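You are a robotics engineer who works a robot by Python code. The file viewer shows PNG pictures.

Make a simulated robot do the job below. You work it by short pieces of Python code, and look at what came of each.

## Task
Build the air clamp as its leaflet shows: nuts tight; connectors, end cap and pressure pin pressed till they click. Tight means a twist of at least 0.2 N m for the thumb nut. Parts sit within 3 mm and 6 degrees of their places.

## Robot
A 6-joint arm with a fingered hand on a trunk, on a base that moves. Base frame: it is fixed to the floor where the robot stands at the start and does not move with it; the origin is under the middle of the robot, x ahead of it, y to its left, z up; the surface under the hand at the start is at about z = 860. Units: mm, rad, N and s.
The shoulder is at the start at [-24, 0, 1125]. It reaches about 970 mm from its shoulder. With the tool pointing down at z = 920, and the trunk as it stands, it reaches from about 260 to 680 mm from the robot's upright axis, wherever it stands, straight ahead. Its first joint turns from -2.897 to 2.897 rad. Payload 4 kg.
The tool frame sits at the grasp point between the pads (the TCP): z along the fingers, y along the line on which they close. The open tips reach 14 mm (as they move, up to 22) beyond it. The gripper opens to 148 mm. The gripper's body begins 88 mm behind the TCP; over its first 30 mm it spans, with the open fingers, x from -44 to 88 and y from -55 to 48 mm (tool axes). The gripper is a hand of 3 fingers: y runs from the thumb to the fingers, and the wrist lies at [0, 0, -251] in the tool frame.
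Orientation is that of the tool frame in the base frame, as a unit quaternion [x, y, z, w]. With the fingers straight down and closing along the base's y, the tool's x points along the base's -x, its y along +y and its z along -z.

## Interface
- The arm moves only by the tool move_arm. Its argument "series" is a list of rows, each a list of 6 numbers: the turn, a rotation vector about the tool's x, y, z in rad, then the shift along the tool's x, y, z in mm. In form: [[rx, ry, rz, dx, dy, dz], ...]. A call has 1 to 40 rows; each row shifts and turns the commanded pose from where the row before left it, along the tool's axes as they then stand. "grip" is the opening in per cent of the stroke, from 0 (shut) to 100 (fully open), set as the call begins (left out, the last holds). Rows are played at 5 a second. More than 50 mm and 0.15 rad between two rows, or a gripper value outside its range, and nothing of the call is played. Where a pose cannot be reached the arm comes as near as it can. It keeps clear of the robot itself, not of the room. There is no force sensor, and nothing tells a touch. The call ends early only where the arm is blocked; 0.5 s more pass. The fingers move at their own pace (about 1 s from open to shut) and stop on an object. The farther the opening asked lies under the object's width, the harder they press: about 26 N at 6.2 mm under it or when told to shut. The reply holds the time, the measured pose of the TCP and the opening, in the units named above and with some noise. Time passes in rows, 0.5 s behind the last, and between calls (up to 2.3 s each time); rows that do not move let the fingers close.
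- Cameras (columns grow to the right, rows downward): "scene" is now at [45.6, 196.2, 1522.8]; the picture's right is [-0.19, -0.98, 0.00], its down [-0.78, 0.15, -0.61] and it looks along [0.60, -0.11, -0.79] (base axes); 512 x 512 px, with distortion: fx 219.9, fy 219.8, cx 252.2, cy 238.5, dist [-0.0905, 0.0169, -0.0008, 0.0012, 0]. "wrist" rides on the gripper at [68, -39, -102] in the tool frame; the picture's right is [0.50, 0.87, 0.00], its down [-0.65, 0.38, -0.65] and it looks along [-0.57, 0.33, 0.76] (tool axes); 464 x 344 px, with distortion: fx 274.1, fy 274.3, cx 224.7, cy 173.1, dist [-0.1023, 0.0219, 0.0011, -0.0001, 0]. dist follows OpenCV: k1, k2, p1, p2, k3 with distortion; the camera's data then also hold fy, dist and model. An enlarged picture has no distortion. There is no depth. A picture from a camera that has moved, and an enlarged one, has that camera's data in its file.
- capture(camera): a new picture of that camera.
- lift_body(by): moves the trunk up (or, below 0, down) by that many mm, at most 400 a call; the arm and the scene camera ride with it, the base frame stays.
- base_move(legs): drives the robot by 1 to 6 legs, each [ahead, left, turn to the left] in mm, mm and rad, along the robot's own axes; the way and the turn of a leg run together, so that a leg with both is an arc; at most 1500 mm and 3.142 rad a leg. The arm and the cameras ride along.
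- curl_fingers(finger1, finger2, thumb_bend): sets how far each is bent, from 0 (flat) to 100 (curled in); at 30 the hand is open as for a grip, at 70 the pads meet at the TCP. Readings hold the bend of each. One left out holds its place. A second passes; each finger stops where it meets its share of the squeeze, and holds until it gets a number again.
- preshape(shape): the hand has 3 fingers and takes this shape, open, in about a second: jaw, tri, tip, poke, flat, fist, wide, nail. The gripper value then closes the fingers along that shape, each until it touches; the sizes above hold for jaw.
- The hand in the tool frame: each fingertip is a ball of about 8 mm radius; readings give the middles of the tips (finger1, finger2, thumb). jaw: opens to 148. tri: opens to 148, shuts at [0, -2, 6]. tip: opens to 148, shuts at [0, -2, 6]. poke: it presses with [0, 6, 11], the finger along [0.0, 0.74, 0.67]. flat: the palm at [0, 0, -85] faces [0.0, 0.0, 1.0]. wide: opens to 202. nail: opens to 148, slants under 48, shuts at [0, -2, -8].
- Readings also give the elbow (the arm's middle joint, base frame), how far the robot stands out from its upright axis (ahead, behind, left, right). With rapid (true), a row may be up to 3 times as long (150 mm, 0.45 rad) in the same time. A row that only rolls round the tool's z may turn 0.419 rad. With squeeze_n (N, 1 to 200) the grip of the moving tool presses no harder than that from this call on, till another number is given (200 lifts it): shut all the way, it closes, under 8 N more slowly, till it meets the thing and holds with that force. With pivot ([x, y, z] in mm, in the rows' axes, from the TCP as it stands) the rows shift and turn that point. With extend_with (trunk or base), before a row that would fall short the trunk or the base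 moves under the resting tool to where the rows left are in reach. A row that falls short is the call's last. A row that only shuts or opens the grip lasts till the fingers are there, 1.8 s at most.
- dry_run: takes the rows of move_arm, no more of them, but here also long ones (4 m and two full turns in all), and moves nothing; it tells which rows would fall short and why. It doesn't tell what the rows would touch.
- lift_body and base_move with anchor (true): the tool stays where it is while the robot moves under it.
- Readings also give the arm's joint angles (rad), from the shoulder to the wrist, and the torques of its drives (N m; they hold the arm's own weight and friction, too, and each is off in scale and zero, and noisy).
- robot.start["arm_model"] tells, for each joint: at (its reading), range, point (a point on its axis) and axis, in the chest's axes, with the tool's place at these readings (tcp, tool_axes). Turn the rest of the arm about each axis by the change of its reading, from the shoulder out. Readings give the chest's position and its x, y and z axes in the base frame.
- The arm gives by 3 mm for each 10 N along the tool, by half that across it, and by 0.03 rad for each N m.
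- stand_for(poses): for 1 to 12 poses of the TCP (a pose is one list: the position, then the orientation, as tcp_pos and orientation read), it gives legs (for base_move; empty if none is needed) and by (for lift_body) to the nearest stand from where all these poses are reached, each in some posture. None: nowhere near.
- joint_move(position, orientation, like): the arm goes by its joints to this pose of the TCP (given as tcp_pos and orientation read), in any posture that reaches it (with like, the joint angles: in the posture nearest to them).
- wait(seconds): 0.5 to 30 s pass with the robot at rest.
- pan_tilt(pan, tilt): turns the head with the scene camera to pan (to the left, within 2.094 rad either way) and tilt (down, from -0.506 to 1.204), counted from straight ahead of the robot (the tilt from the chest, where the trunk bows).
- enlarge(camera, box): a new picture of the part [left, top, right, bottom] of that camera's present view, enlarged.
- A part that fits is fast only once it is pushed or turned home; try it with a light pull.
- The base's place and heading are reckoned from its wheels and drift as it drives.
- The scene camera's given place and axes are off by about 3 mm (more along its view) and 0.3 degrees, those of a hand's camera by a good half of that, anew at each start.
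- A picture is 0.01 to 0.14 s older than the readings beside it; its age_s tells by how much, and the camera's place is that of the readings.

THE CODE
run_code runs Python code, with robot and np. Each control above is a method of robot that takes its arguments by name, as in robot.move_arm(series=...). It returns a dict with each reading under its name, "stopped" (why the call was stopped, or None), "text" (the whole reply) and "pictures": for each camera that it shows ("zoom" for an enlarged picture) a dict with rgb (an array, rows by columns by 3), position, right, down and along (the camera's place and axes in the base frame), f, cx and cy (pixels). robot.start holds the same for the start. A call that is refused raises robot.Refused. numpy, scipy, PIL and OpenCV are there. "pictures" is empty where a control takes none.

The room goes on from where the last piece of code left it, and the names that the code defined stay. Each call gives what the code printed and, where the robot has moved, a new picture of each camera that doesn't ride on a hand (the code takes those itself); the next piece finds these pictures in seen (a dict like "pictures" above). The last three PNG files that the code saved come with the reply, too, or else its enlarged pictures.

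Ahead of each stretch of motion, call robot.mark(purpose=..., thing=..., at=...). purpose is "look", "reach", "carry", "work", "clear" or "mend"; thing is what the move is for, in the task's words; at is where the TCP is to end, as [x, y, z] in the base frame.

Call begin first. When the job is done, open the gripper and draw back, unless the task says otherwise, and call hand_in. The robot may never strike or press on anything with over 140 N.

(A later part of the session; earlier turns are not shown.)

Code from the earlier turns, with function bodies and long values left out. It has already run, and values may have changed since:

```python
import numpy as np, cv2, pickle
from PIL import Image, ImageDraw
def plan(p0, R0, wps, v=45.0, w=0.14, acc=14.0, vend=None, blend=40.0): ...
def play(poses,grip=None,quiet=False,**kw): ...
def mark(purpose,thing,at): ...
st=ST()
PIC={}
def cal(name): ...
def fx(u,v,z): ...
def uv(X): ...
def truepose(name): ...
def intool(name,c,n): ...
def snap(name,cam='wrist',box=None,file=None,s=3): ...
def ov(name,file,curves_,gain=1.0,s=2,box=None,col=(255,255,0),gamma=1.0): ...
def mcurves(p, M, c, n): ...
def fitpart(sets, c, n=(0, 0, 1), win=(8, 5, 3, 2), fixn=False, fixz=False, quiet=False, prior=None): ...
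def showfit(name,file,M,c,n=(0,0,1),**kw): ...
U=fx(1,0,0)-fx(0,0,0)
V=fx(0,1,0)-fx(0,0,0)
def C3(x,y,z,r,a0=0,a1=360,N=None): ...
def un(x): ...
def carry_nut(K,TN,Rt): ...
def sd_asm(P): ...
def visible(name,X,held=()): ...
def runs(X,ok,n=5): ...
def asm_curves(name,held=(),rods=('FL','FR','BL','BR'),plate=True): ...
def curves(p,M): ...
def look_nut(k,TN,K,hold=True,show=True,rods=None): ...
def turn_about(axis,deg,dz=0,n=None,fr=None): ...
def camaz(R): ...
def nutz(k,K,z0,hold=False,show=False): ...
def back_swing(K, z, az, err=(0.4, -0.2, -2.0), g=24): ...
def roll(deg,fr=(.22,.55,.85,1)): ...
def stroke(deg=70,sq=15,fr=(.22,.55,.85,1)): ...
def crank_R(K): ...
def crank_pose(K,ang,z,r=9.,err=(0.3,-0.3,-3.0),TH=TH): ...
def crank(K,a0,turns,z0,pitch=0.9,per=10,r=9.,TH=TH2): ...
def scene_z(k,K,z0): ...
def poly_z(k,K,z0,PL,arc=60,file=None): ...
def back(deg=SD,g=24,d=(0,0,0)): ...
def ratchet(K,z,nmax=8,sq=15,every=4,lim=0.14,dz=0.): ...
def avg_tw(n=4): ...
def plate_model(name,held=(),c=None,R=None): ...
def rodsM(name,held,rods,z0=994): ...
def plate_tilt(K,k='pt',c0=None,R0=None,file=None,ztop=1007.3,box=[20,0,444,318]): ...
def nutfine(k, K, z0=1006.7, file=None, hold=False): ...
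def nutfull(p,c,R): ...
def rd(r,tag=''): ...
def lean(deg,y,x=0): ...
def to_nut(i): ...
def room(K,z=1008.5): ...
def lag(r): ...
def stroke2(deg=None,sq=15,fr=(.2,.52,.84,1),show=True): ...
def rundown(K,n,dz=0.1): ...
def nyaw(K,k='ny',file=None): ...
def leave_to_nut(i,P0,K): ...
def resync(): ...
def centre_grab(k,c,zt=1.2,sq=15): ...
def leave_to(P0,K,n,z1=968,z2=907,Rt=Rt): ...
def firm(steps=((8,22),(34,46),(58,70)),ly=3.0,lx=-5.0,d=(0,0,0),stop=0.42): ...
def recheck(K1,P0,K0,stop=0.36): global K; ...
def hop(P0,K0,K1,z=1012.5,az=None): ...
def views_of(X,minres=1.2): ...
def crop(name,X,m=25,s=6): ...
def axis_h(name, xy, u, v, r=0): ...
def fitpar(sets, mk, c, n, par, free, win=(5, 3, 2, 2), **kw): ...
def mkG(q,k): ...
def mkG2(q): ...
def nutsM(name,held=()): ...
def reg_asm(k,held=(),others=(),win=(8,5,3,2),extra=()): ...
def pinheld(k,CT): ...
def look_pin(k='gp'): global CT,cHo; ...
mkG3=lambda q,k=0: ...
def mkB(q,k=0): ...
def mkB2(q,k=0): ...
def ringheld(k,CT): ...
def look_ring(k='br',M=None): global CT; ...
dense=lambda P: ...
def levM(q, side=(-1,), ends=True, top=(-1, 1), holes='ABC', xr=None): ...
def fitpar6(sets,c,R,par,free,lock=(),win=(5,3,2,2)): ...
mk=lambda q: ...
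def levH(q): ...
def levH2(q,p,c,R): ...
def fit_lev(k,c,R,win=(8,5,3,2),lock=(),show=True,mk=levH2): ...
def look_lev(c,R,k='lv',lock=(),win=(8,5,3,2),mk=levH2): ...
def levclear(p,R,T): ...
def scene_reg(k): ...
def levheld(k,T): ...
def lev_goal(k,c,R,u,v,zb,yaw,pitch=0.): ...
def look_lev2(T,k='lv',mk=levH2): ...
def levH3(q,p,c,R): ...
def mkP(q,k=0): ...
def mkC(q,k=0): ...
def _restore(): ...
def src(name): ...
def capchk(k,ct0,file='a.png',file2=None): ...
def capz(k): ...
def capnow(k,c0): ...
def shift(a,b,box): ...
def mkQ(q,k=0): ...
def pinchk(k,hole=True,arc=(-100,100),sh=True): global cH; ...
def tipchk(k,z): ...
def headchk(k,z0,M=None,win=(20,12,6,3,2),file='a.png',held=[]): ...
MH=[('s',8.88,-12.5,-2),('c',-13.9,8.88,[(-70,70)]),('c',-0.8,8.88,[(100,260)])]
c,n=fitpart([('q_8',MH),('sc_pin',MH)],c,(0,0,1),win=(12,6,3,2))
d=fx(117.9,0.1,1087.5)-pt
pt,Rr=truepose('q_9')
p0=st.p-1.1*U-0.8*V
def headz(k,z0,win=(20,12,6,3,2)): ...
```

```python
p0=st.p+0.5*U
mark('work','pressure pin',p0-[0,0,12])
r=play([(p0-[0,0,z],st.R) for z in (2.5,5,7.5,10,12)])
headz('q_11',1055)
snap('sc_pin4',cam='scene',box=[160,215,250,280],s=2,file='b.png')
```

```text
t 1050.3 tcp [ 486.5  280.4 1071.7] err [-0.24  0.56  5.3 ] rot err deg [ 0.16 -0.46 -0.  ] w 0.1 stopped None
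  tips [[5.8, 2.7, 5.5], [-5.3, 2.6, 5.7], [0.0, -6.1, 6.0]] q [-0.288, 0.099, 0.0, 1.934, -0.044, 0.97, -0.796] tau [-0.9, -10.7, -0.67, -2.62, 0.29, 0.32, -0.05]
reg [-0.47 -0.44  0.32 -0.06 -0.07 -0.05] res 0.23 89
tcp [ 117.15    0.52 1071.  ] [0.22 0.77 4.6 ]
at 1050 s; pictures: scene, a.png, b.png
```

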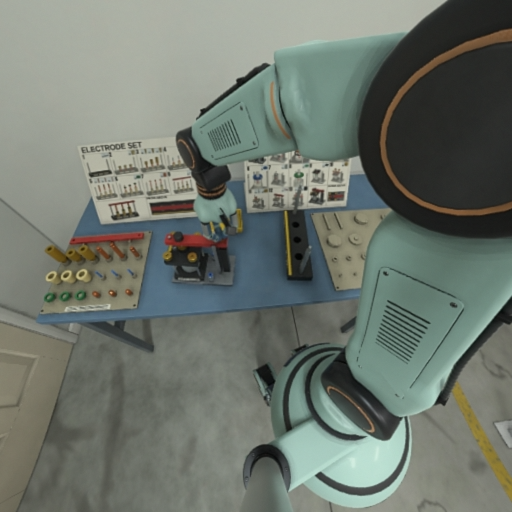

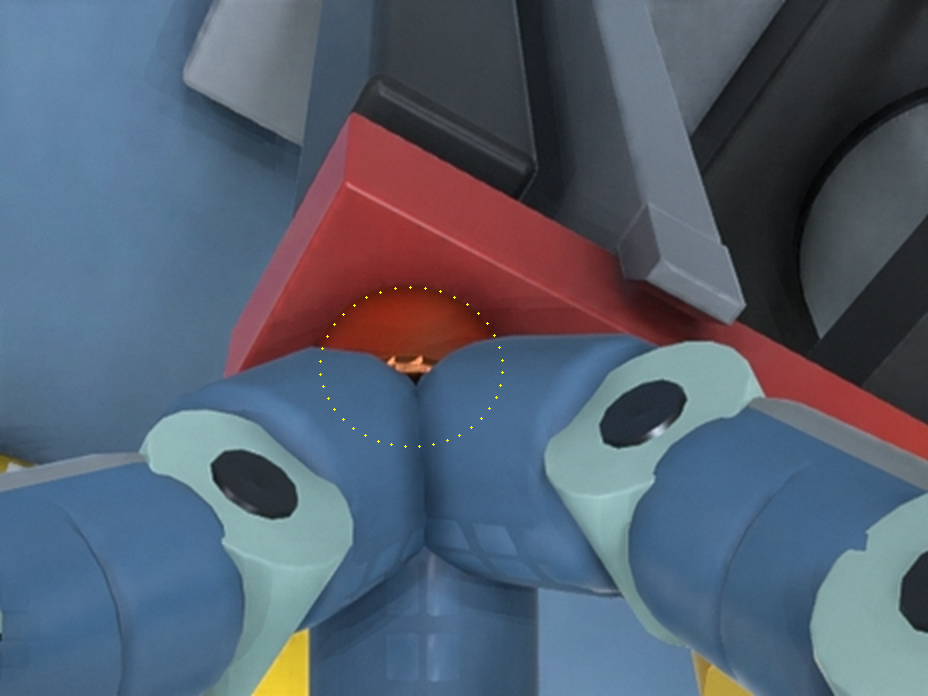

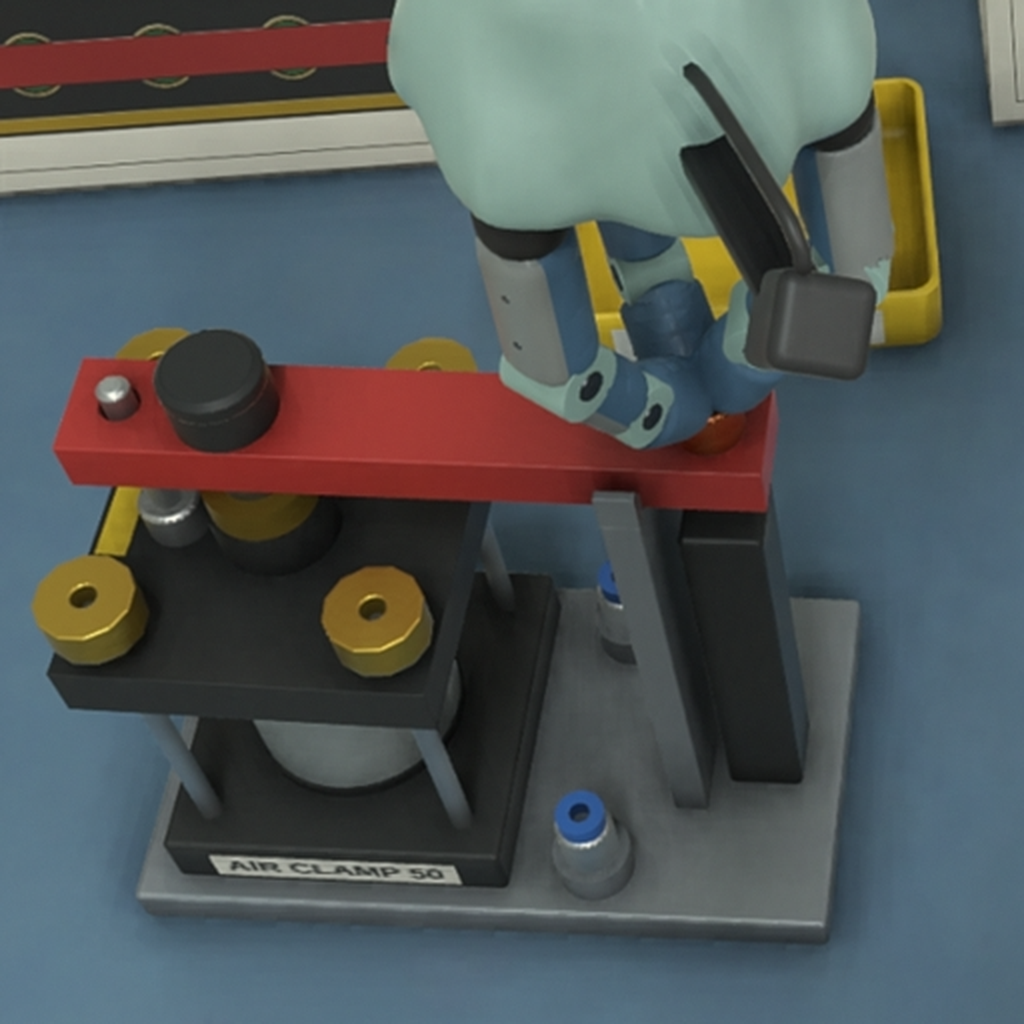

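```python
p0=st.p.copy()
mark('work','pressure pin',p0-[0,0,5])
r=play([(p0-[0,0,z],st.R) for z in (2.5,5)])
headz('q_12',1055)
snap('sc_pin5',cam='scene',box=[160,215,250,280],s=2,file='b.png')
```

```text
t 1050.9 tcp [ 486.8  280.  1071.5] err [ 0.06  0.16 10.1 ] rot err deg [ 0.28 -0.47 -0.  ] w 0.1 stopped None
  tips [[5.8, 2.7, 5.5], [-5.3, 2.6, 5.7], [0.0, -6.1, 6.0]] q [-0.286, 0.101, 0.0, 1.934, -0.044, 0.967, -0.798] tau [0.2, -4.15, -0.24, -0.59, 0.01, 0.0, -0.18]
reg [-1.07 -0.83  0.39 -0.12 -0.15 -0.12] res 0.24 88
tcp [ 117.38    1.02 1070.6 ] [0.69 0.48 9.2 ]
at 1051 s; pictures: scene, a.png, b.png
```

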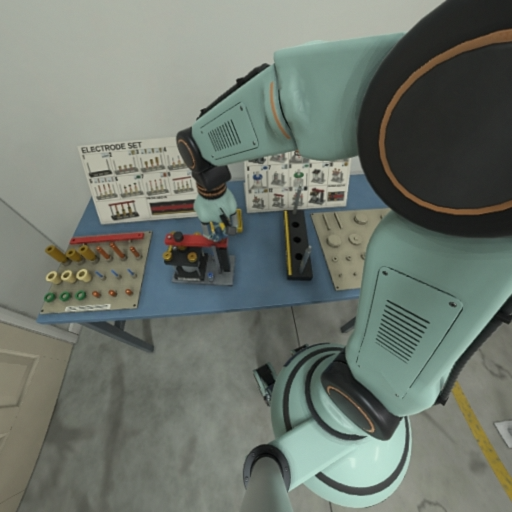

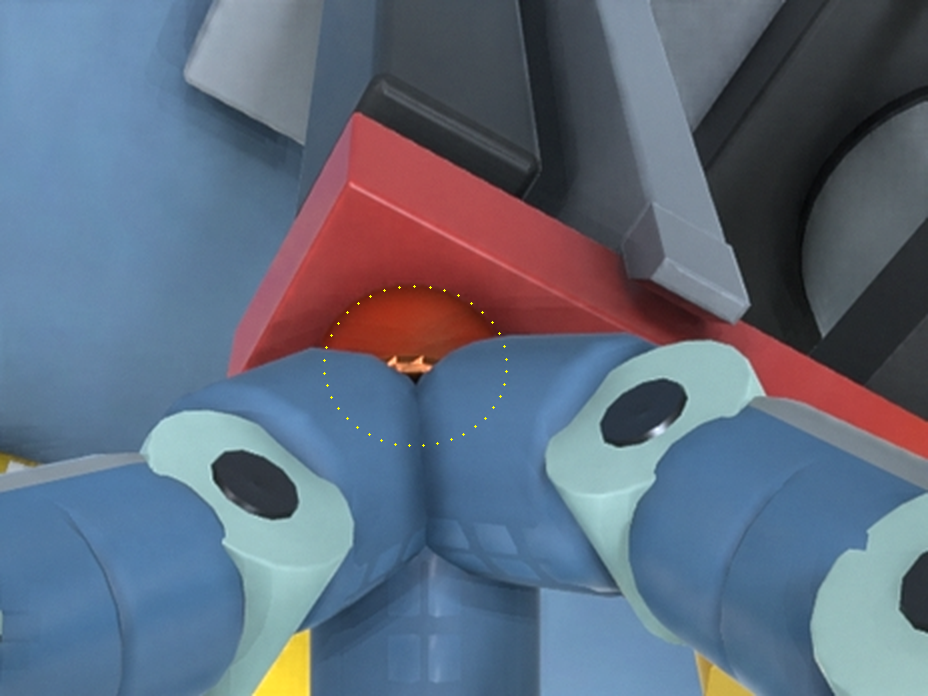

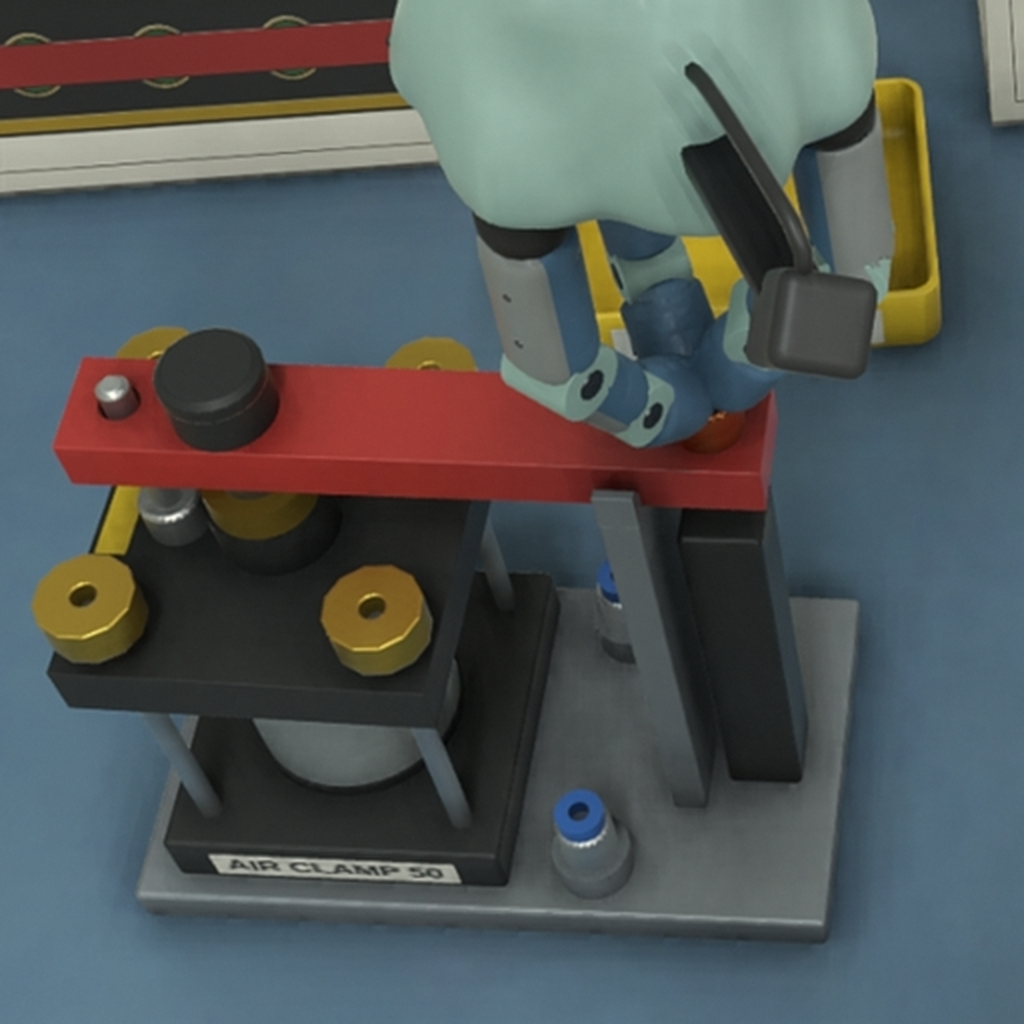

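```python
p1=st.p.copy()
mark('reach','pressure pin',fx(118.3,0.4,1059))
r=play([(p1+[0,0,z],st.R) for z in (5,10,12.5)],quiet=True)
r=play([(st.p,st.R)],grip=22,squeeze_n=15)
k='q_13';snap(k,box=[150,60,310,180],s=2);snap(k+'w',box=[70,0,390,240],s=2)
reg_asm(k+'w',[],others=(k,))
cS,nS=fitpart([(k,MH)],fx(118.3,0.4,1054.2),(0,0,1),win=(8,5,3,2));print(uv(cS),intool(k,cS,nS),uv(truepose(k)[0]))
showfit(k,'a.png',MH,cS,nS,gain=1.3)
```

```text
t 1052.8 tcp [ 485.7  279.8 1074.9] err [-1.04 -0.04  1.  ] rot err deg [ 0.06 -0.23 -0.11] w 32.4 stopped None
  tips [[21.3, 12.4, 6.0], [-21.0, 11.5, 6.3], [0.5, -24.2, 6.8]] q [-0.286, 0.091, 0.0, 1.929, -0.042, 0.986, -0.801] tau [-0.42, -16.7, -0.5, -5.09, -0.13, 0.15, -0.11]
reg [-0.17 -0.65  0.12 -0.09 -0.09 -0.04] res 0.23 106
part c [ 484.76  278.54 1055.4 ] tilt deg [-6.36 -1.82] res 0.21 121
[ 119.47   -1.42 1055.4 ] (array([ 1.48, -1.49, 19.32]), array([ 0.1 , -0.04, -0.99])) [ 118.11   -0.   1074.73]
at 1053 s; pictures: scene, a.png
```

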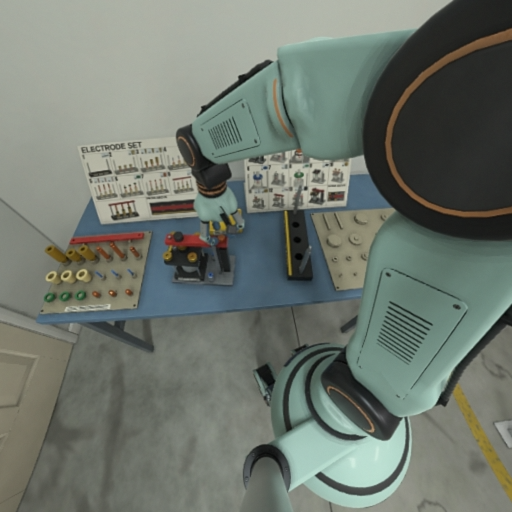

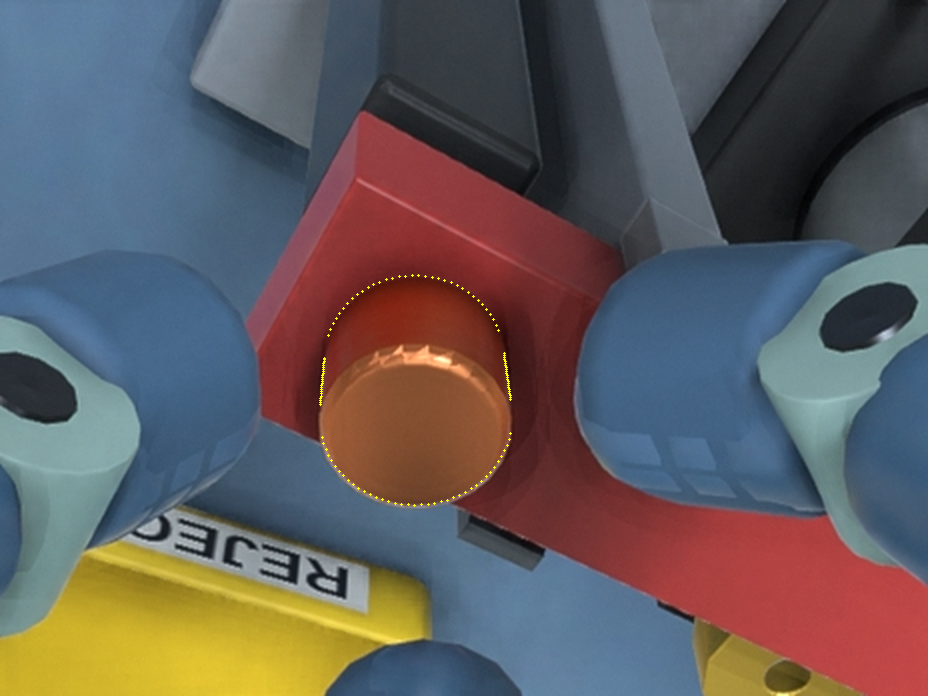

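```python
cS,nS=fitpart([('q_13',[MH[0],MH[2]])],fx(118.5,0.3,1054.2),(0,0,1),win=(8,5,3,2),fixn=True,fixz=True);print(uv(cS))
pt,Rr=truepose('q_13')
want=cS-Rr@np.array([0.2,1.5,4.6]);pT=st.p+(want-pt);print(pT-st.p)
mark('reach','pressure pin',pT)
r=play(plan(st.p,st.R,[(pT,st.R)],v=7,acc=4),quiet=True)
r=play([(pT,st.R)],grip=0,squeeze_n=8)
snap('q_p0',box=[150,60,310,180],s=2,file='a.png');snap('s_p0',cam='scene',box=[195,215,255,275],s=2)
```

```text
part c [ 486.2   279.03 1054.2 ] tilt deg [0. 0.] res 0.24 93
[ 118.81   -0.05 1054.2 ]
[ -0.14  -2.23 -15.94]
t 1055.2 tcp [ 485.3  279.  1058. ] err [-1.3   1.39  0.04] rot err deg [ 0.06 -0.23 -0.11] w 14.2 stopped None
  tips [[11.6, 7.2, 5.6], [-14.4, 7.8, 5.2], [-0.7, -14.2, 5.8]] q [-0.283, 0.11, 0.0, 1.958, -0.042, 0.939, -0.801] tau [-0.28, -17.43, -0.44, -4.96, -0.2, 0.24, -0.12]
at 1055 s; pictures: scene, a.png
```

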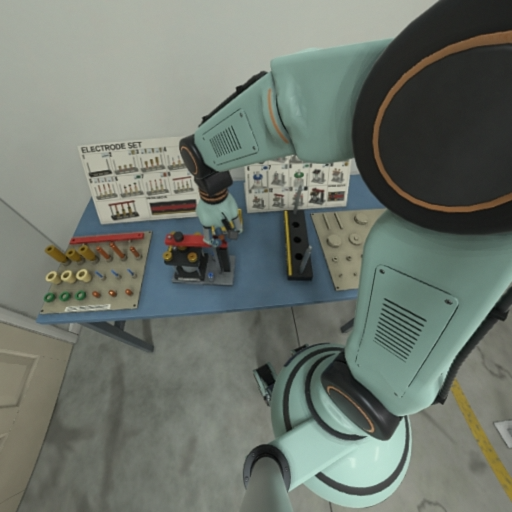

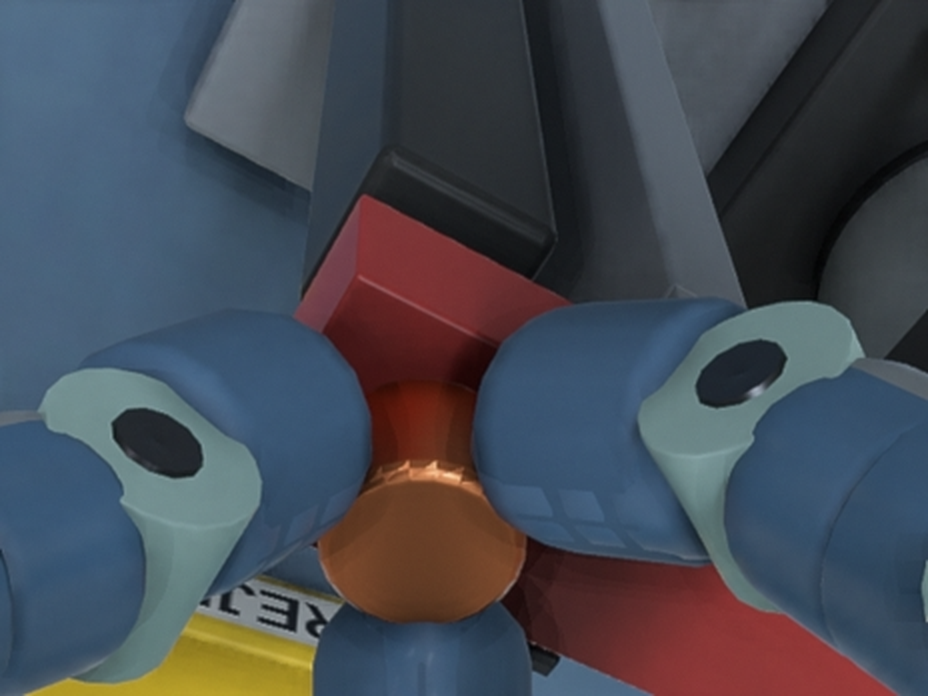

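```python
p1=st.p.copy()
mark('work','pressure pin',p1+[0,0,3.5])
r=play([(p1+[0,0,1.8],st.R),(p1+[0,0,3.5],st.R)])
snap('q_p1',box=[150,60,310,180],s=2,file='a.png');snap('s_p1',cam='scene',box=[195,215,255,275],s=2)
a=PIC['q_p0']['rgb'].astype(float);b=PIC['q_p1']['rgb'].astype(float)
for nm,box in dict(head=(185,220,240,250),headfoot=(188,180,235,205),levcorner=(165,125,205,160),anvil=(170,62,215,90),finger=(55,195,110,245)).items():print(nm,shift(a,b,box))
im=np.concatenate([PIC['s_p0']['rgb'],PIC['s_p1']['rgb']],1);Image.fromarray(im).resize((1536,768),Image.LANCZOS).save('b.png')
```

```text
t 1055.9 tcp [ 486.   278.9 1059.9] err [-0.6   1.29 -1.56] rot err deg [ 0.06 -0.23 -0.23] w 14.2 stopped None
  tips [[11.6, 7.2, 5.6], [-14.0, 9.7, 6.1], [-0.7, -14.2, 5.8]] q [-0.283, 0.108, 0.0, 1.951, -0.042, 0.948, -0.803] tau [-0.34, -18.24, -0.69, -5.92, -0.37, 0.04, -0.11]
head (np.float64(2.25), np.float64(-0.5), 0.99)
headfoot (np.float64(1.5), np.float64(-1.0), 0.993)
levcorner (np.float64(1.25), np.float64(-0.75), 0.983)
anvil (np.float64(2.0), np.float64(-7.75), 0.983)
finger (np.float64(1.75), np.float64(0.75), 0.999)
at 1056 s; pictures: scene, a.png, b.png
```

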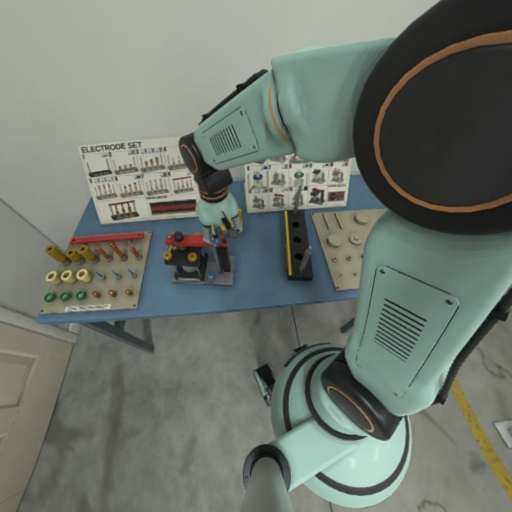

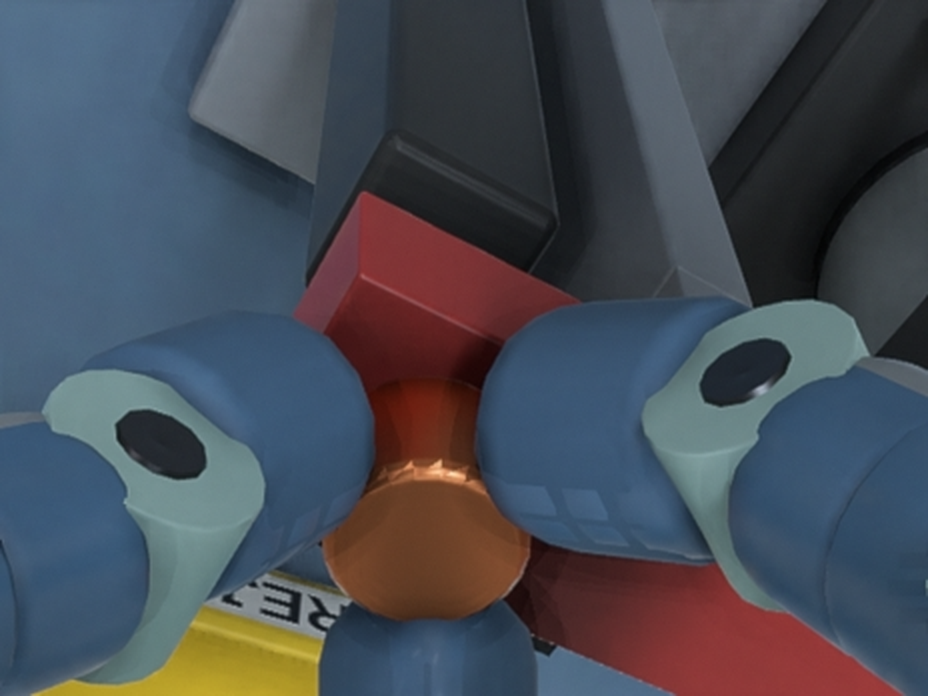

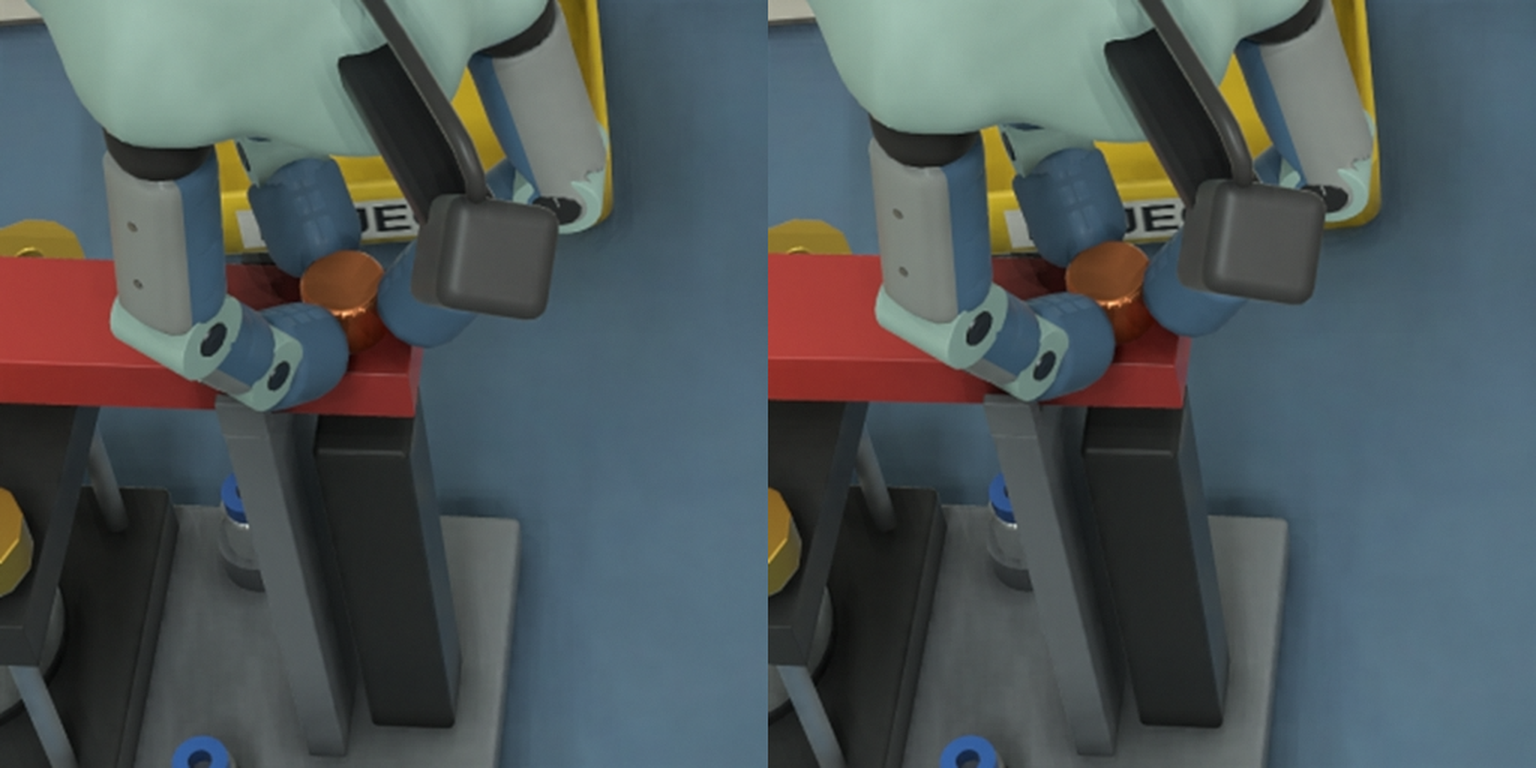

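```python
p1=st.p.copy()
mark('work','pressure pin',p1-[0,0,4.5])
r=play([(p1-[0,0,2.3],st.R),(p1-[0,0,4.5],st.R)])
p0=st.p.copy()
end=np.array([470,215,1150.])
mark('clear','pressure pin',end)
r=play([(p0+[0,0,0.7],st.R),(p0+[0,0,1.5],st.R)],grip=30,squeeze_n=15,quiet=True)
r=play(plan(st.p,st.R,[(p0+[0,0,55],st.R),(end,st.R)],blend=25,v=30,acc=10));resync()
snap('fin_s',cam='scene',box=[160,215,240,290],s=2,file='a.png')
snap('fin_w',box=[130,0,464,250],s=2,file='b.png')
```

```text
t 1056.8 tcp [ 486.3  278.7 1057.6] err [-0.3   1.09  0.64] rot err deg [ 0.06 -0.23 -0.11] w 14.5 stopped None
  tips [[11.6, 7.2, 5.6], [-14.3, 8.3, 5.5], [-0.7, -14.2, 5.8]] q [-0.281, 0.112, 0.0, 1.958, -0.042, 0.937, -0.803] tau [-0.29, -16.07, -0.52, -4.61, -0.34, 0.21, -0.08]
t 1060.2 tcp [ 469.1  215.9 1148.9] err [-0.9  0.9 -1.1] rot err deg [ 0.28 -0.47 -0.  ] w 44.9 stopped None
  tips [[26.3, 14.3, 5.8], [-26.5, 14.6, 5.7], [-0.3, -29.9, 6.5]] q [-0.171, -0.108, 0.0, 1.946, -0.019, 1.164, -0.929] tau [-0.41, -11.68, -0.34, -5.52, -0.16, 0.21, -0.12]
resync [-0.9  0.9 -1.1] [ 0.28 -0.47 -0.  ]
at 1060 s; pictures: scene, a.png, b.png
```

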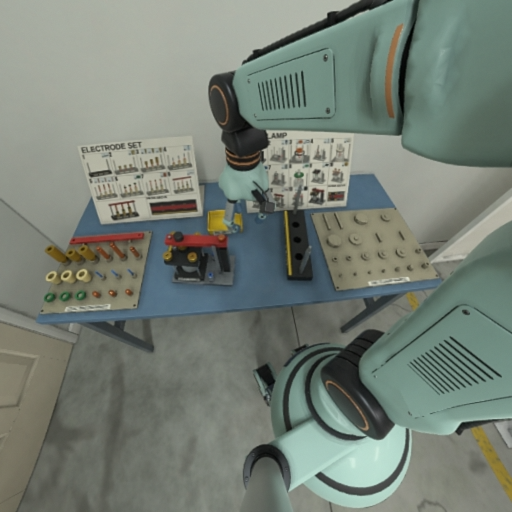

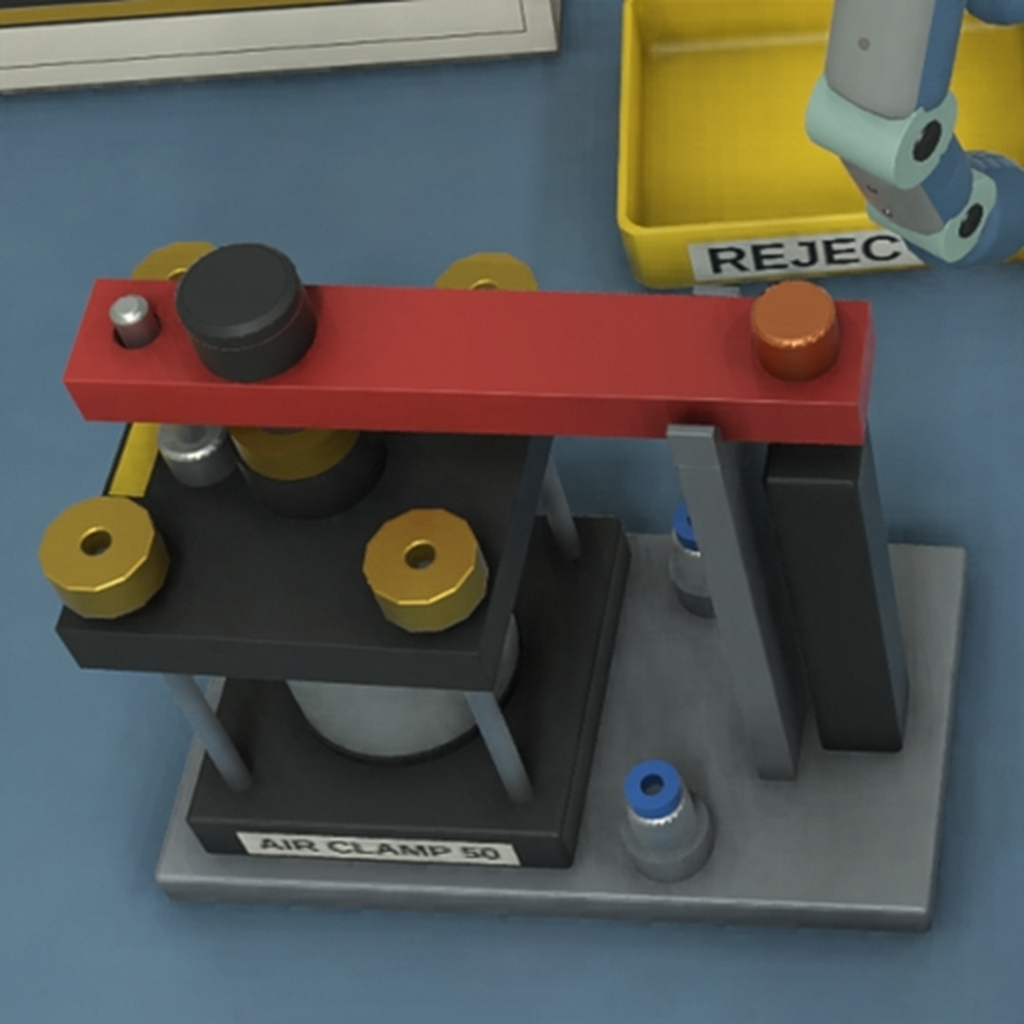

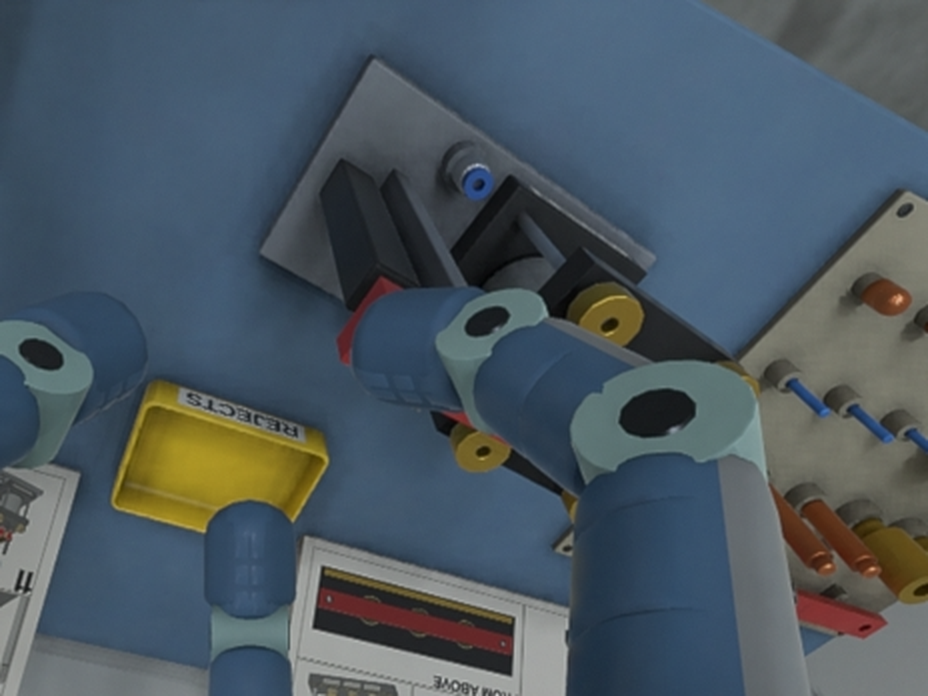

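```python
scene_reg('fin_s')
cur=[fx(0,-0.2,0)+C3(0,0,1040.3,13,0,360,N=40),fx(0,-0.2,0)+C3(0,0,1058.3,11,0,360,N=40),
     fx(118.5,0.3,0)+C3(0,0,1040.3,8.9,0,360,N=30),fx(118.5,0.3,0)+C3(0,0,1054.2,8.1,0,360,N=30),
     fx(-27,0.4,0)+C3(0,0,1047.3,3,0,360,N=14)]
for z in (1040.3,):
    cur+=[np.array([fx(u,v,z) for u in np.linspace(-39.5,132,40)]) for v in (-13.8,14.2)]
cur+=[np.array([fx(u,-13.8,1025.3) for u in np.linspace(-39.5,132,40)])]
ov('fin_s','a.png',cur,gain=1.2,s=3,box=(20,100,460,330))
snap('fin_tray',cam='scene',box=[305,195,450,305],s=2,file='b.png')
a=PIC['sc_w']['rgb'].astype(float);b=PIC['fin_s']['rgb'].astype(float)
for nm,box in dict(nutFL=(22,248,85,305),nutFR=(183,255,243,315),gpin=(52,145,80,175),gcollar=(80,215,112,245),brass=(118,214,178,240),cap=(90,122,158,190),levL=(28,135,52,212),levR=(415,190,440,225)).items():print(nm,shift(a,b,box))
```

```text
reg [ 0.32  0.65  0.38 -0.1   0.08 -0.05] res 0.22 137
nutFL (np.float64(-0.25), np.float64(0.0), 0.998)
nutFR (np.float64(-0.25), np.float64(0.0), 0.997)
gpin (np.float64(0.0), np.float64(0.0), 0.994)
gcollar (np.float64(0.0), np.float64(0.0), 0.998)
brass (np.float64(0.0), np.float64(0.25), 0.986)
cap (np.float64(-0.25), np.float64(0.0), 0.995)
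levL (np.float64(-0.25), np.float64(1.0), 0.999)
levR (np.float64(0.0), np.float64(-0.75), 0.968)
at 1060 s; pictures: a.png, b.png
```

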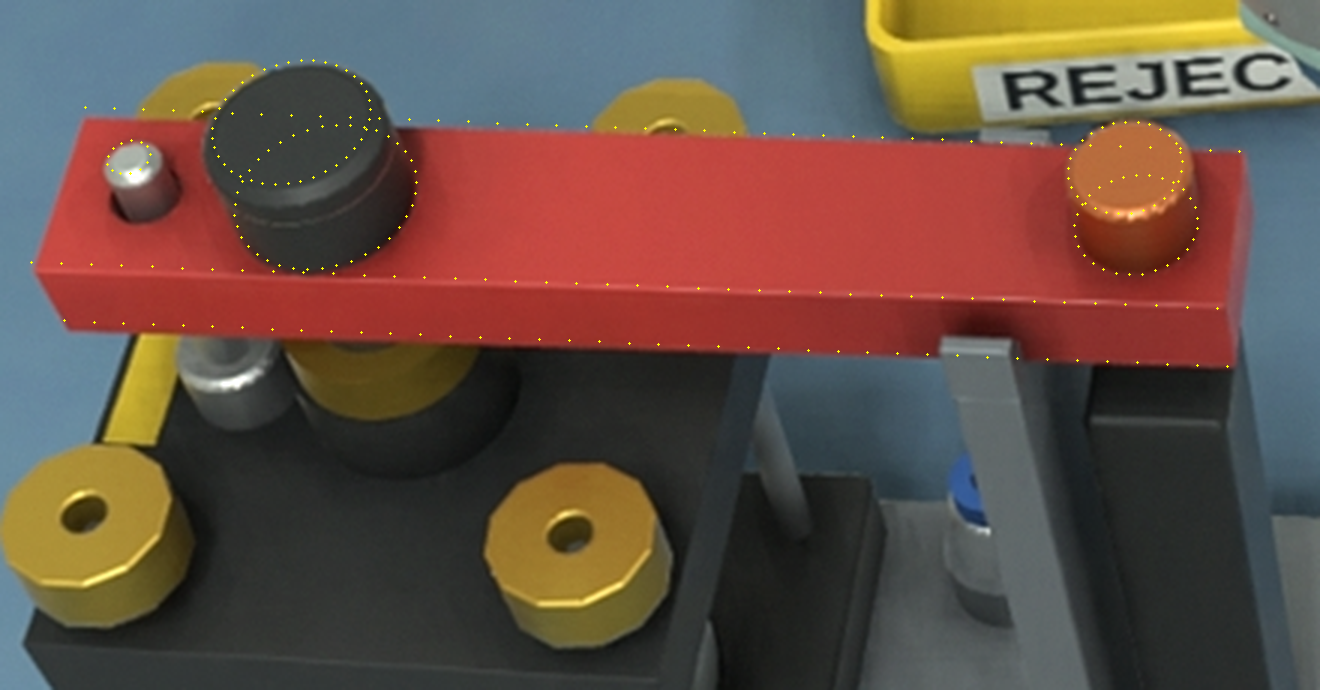

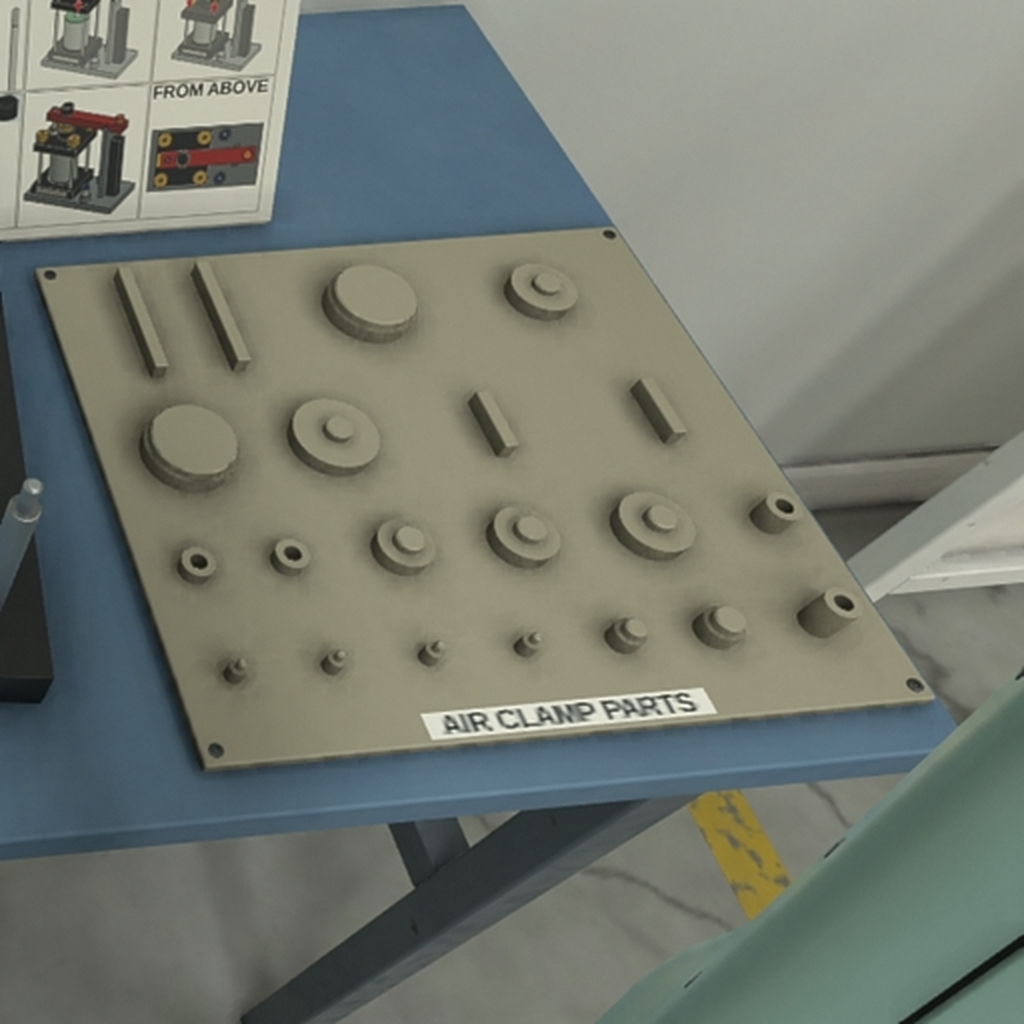

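Request:
hand_in()

```text
Handed in.
```

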